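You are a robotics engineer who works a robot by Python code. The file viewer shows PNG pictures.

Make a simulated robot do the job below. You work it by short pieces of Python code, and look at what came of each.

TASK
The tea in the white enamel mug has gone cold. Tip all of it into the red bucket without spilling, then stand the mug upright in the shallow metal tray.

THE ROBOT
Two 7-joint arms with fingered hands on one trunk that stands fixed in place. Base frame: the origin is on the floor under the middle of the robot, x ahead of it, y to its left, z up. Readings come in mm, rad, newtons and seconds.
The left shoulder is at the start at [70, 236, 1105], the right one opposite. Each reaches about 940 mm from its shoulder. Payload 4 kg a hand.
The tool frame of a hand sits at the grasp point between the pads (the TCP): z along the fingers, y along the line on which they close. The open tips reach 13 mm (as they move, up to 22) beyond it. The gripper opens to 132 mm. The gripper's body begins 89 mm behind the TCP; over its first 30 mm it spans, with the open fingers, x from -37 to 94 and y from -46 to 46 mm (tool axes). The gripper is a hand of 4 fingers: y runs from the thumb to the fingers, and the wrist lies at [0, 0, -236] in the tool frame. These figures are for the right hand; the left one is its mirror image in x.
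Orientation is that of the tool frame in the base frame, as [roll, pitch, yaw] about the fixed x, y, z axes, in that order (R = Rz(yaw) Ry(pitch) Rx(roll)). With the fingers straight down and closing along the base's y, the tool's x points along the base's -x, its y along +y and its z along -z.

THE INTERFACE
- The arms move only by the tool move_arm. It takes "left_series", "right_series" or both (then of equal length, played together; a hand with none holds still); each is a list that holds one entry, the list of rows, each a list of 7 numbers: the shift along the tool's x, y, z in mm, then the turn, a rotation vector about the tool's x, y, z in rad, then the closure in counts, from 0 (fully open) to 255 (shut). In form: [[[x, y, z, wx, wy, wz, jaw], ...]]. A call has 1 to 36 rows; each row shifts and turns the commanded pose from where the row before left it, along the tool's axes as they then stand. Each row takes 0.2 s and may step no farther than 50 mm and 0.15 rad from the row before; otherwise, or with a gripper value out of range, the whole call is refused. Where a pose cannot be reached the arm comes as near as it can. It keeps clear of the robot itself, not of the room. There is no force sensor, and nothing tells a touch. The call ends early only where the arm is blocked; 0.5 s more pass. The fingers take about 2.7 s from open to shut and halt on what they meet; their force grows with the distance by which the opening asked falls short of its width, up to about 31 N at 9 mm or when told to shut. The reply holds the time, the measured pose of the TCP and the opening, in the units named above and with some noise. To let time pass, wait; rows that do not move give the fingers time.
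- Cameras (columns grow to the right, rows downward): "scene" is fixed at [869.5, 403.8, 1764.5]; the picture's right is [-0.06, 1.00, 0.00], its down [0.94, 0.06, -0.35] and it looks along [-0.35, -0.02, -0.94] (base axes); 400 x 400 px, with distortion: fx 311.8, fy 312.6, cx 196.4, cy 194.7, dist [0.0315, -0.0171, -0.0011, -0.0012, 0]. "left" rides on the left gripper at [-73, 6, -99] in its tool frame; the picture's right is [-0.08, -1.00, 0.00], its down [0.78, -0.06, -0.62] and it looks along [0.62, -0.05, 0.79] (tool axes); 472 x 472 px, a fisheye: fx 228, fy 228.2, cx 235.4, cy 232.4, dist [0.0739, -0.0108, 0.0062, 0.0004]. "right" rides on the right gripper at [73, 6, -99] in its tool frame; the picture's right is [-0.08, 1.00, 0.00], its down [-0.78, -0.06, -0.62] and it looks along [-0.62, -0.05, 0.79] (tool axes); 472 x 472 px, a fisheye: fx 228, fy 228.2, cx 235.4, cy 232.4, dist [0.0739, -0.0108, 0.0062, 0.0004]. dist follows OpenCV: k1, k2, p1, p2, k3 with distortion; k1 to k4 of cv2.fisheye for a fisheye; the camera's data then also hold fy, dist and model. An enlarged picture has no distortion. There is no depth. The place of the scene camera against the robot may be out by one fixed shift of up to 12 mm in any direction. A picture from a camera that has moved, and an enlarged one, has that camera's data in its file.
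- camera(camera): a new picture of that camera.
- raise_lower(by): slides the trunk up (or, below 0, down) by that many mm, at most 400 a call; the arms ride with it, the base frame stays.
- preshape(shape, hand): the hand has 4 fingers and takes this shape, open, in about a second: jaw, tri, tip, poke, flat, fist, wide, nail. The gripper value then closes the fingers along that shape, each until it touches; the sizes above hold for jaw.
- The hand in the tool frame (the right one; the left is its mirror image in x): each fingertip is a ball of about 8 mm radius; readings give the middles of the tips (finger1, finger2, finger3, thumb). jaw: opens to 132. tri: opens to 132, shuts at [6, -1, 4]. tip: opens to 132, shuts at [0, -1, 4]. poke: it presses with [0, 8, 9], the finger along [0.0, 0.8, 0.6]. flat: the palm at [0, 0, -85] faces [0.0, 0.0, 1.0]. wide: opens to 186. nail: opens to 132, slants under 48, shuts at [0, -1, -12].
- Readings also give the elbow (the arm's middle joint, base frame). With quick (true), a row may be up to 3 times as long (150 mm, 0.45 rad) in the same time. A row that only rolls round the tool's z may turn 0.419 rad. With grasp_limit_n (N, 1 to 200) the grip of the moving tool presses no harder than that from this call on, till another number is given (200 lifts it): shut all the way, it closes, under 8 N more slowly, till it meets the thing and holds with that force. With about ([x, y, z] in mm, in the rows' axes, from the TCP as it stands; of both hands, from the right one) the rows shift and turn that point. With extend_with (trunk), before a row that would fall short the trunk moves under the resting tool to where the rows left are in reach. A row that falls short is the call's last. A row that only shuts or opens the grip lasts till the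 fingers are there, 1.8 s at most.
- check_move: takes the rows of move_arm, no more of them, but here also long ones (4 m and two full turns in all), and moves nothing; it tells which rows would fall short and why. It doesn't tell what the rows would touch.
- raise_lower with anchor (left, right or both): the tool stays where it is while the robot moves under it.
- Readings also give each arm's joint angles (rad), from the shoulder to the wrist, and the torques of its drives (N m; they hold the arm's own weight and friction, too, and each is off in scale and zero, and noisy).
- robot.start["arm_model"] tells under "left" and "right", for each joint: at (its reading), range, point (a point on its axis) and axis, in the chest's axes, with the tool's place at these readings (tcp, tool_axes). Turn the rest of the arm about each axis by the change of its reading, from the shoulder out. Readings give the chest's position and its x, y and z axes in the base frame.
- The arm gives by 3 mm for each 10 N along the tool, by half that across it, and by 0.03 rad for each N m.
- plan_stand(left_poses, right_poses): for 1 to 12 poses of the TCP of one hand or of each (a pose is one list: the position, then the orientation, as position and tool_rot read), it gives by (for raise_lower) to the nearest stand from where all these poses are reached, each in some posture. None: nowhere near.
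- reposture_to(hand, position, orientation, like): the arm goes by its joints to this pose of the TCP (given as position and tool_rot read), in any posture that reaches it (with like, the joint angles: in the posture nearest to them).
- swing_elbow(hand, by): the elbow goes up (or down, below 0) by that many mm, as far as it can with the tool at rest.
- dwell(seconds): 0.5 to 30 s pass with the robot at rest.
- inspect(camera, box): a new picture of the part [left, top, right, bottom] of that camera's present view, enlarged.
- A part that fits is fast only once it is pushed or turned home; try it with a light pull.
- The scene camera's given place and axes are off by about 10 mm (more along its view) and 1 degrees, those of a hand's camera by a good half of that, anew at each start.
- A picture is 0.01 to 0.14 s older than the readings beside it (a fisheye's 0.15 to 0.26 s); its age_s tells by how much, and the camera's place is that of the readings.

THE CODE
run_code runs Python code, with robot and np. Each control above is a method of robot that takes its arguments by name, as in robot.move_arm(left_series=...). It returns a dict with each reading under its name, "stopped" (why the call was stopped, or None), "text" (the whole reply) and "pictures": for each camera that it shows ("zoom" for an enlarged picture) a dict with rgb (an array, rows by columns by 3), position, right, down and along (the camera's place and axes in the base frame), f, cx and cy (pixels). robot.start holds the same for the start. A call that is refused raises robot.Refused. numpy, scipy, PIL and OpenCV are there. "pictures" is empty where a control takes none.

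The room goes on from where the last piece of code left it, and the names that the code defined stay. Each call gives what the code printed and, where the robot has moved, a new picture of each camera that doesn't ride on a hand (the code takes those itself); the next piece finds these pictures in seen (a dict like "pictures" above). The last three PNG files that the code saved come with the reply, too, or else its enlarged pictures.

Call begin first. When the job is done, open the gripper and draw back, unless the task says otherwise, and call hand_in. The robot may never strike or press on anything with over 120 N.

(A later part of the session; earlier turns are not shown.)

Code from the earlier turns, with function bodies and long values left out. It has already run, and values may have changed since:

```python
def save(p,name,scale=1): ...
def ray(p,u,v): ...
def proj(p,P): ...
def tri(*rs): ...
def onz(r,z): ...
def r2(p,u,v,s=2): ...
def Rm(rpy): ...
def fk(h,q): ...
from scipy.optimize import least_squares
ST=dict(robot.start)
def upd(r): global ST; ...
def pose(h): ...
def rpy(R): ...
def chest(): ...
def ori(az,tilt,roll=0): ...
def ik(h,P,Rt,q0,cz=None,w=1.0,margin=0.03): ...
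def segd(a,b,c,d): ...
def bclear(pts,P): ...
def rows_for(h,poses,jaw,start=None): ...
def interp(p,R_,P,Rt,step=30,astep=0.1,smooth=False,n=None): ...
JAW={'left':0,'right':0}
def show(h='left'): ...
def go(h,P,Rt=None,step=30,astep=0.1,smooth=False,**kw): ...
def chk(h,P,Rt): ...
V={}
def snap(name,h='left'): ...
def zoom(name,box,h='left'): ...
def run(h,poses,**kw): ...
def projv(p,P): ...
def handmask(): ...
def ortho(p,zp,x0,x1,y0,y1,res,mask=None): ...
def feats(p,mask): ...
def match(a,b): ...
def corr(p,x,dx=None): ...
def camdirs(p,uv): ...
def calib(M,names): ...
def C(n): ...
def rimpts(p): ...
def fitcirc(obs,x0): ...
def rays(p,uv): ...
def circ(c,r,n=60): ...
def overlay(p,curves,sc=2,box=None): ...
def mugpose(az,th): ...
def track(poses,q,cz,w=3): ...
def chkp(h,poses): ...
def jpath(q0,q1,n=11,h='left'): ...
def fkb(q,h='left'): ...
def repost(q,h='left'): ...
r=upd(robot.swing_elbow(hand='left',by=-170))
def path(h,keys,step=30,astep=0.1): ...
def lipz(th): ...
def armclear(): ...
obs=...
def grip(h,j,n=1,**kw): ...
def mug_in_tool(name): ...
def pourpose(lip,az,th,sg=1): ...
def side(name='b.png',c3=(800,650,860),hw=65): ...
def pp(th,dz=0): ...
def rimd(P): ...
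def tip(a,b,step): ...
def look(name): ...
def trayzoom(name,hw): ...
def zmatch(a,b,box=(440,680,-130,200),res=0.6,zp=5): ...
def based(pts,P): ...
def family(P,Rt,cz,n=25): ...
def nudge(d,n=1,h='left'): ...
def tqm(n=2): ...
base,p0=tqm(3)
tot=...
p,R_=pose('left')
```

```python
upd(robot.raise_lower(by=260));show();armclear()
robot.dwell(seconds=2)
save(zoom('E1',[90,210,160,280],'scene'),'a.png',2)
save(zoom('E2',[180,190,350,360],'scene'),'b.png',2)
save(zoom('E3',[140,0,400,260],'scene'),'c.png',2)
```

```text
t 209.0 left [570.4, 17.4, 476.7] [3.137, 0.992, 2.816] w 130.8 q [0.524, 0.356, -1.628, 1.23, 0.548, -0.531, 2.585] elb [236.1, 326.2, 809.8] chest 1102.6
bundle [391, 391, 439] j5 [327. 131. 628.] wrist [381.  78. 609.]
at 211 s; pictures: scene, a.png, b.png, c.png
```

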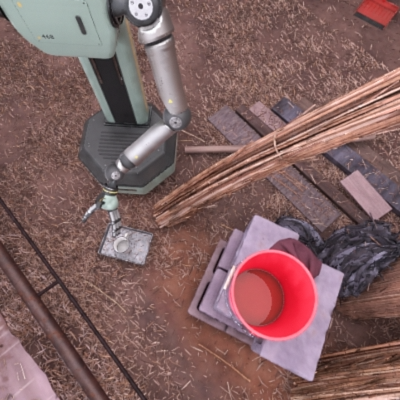

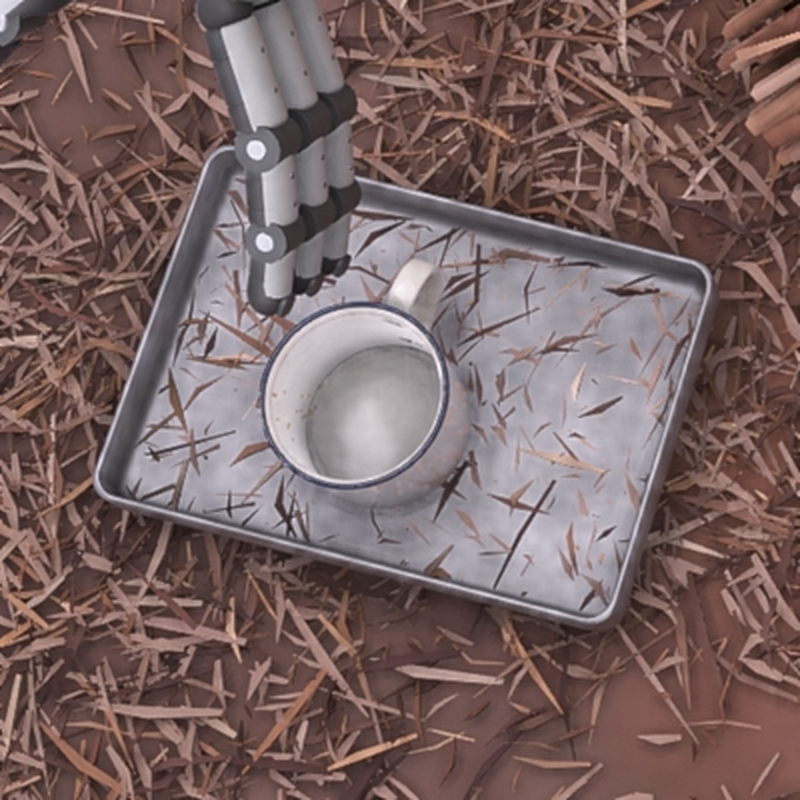

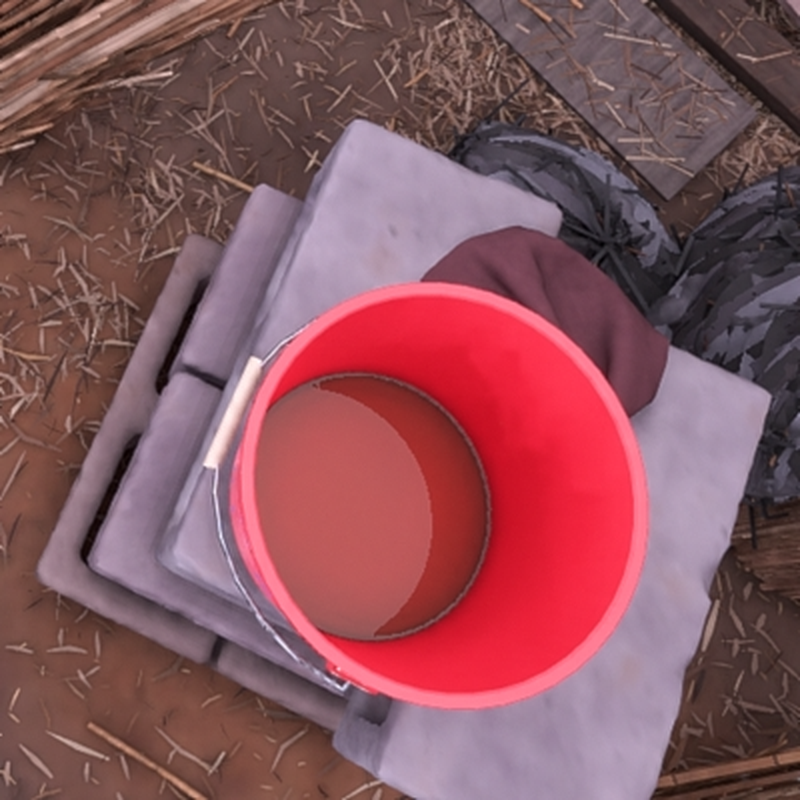

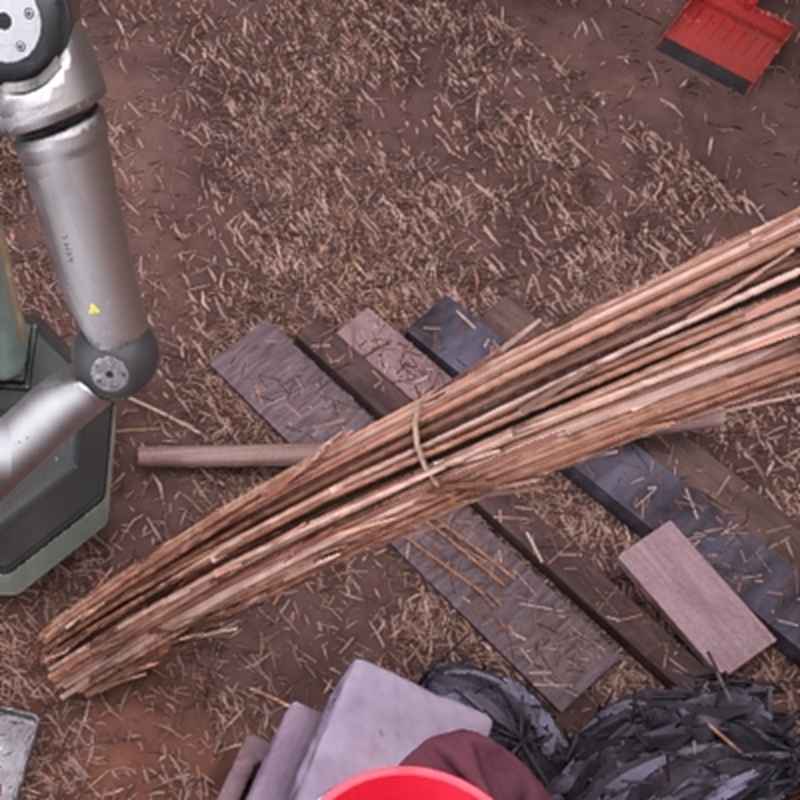

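Request:
hand_in()

```text
Handed in.
```

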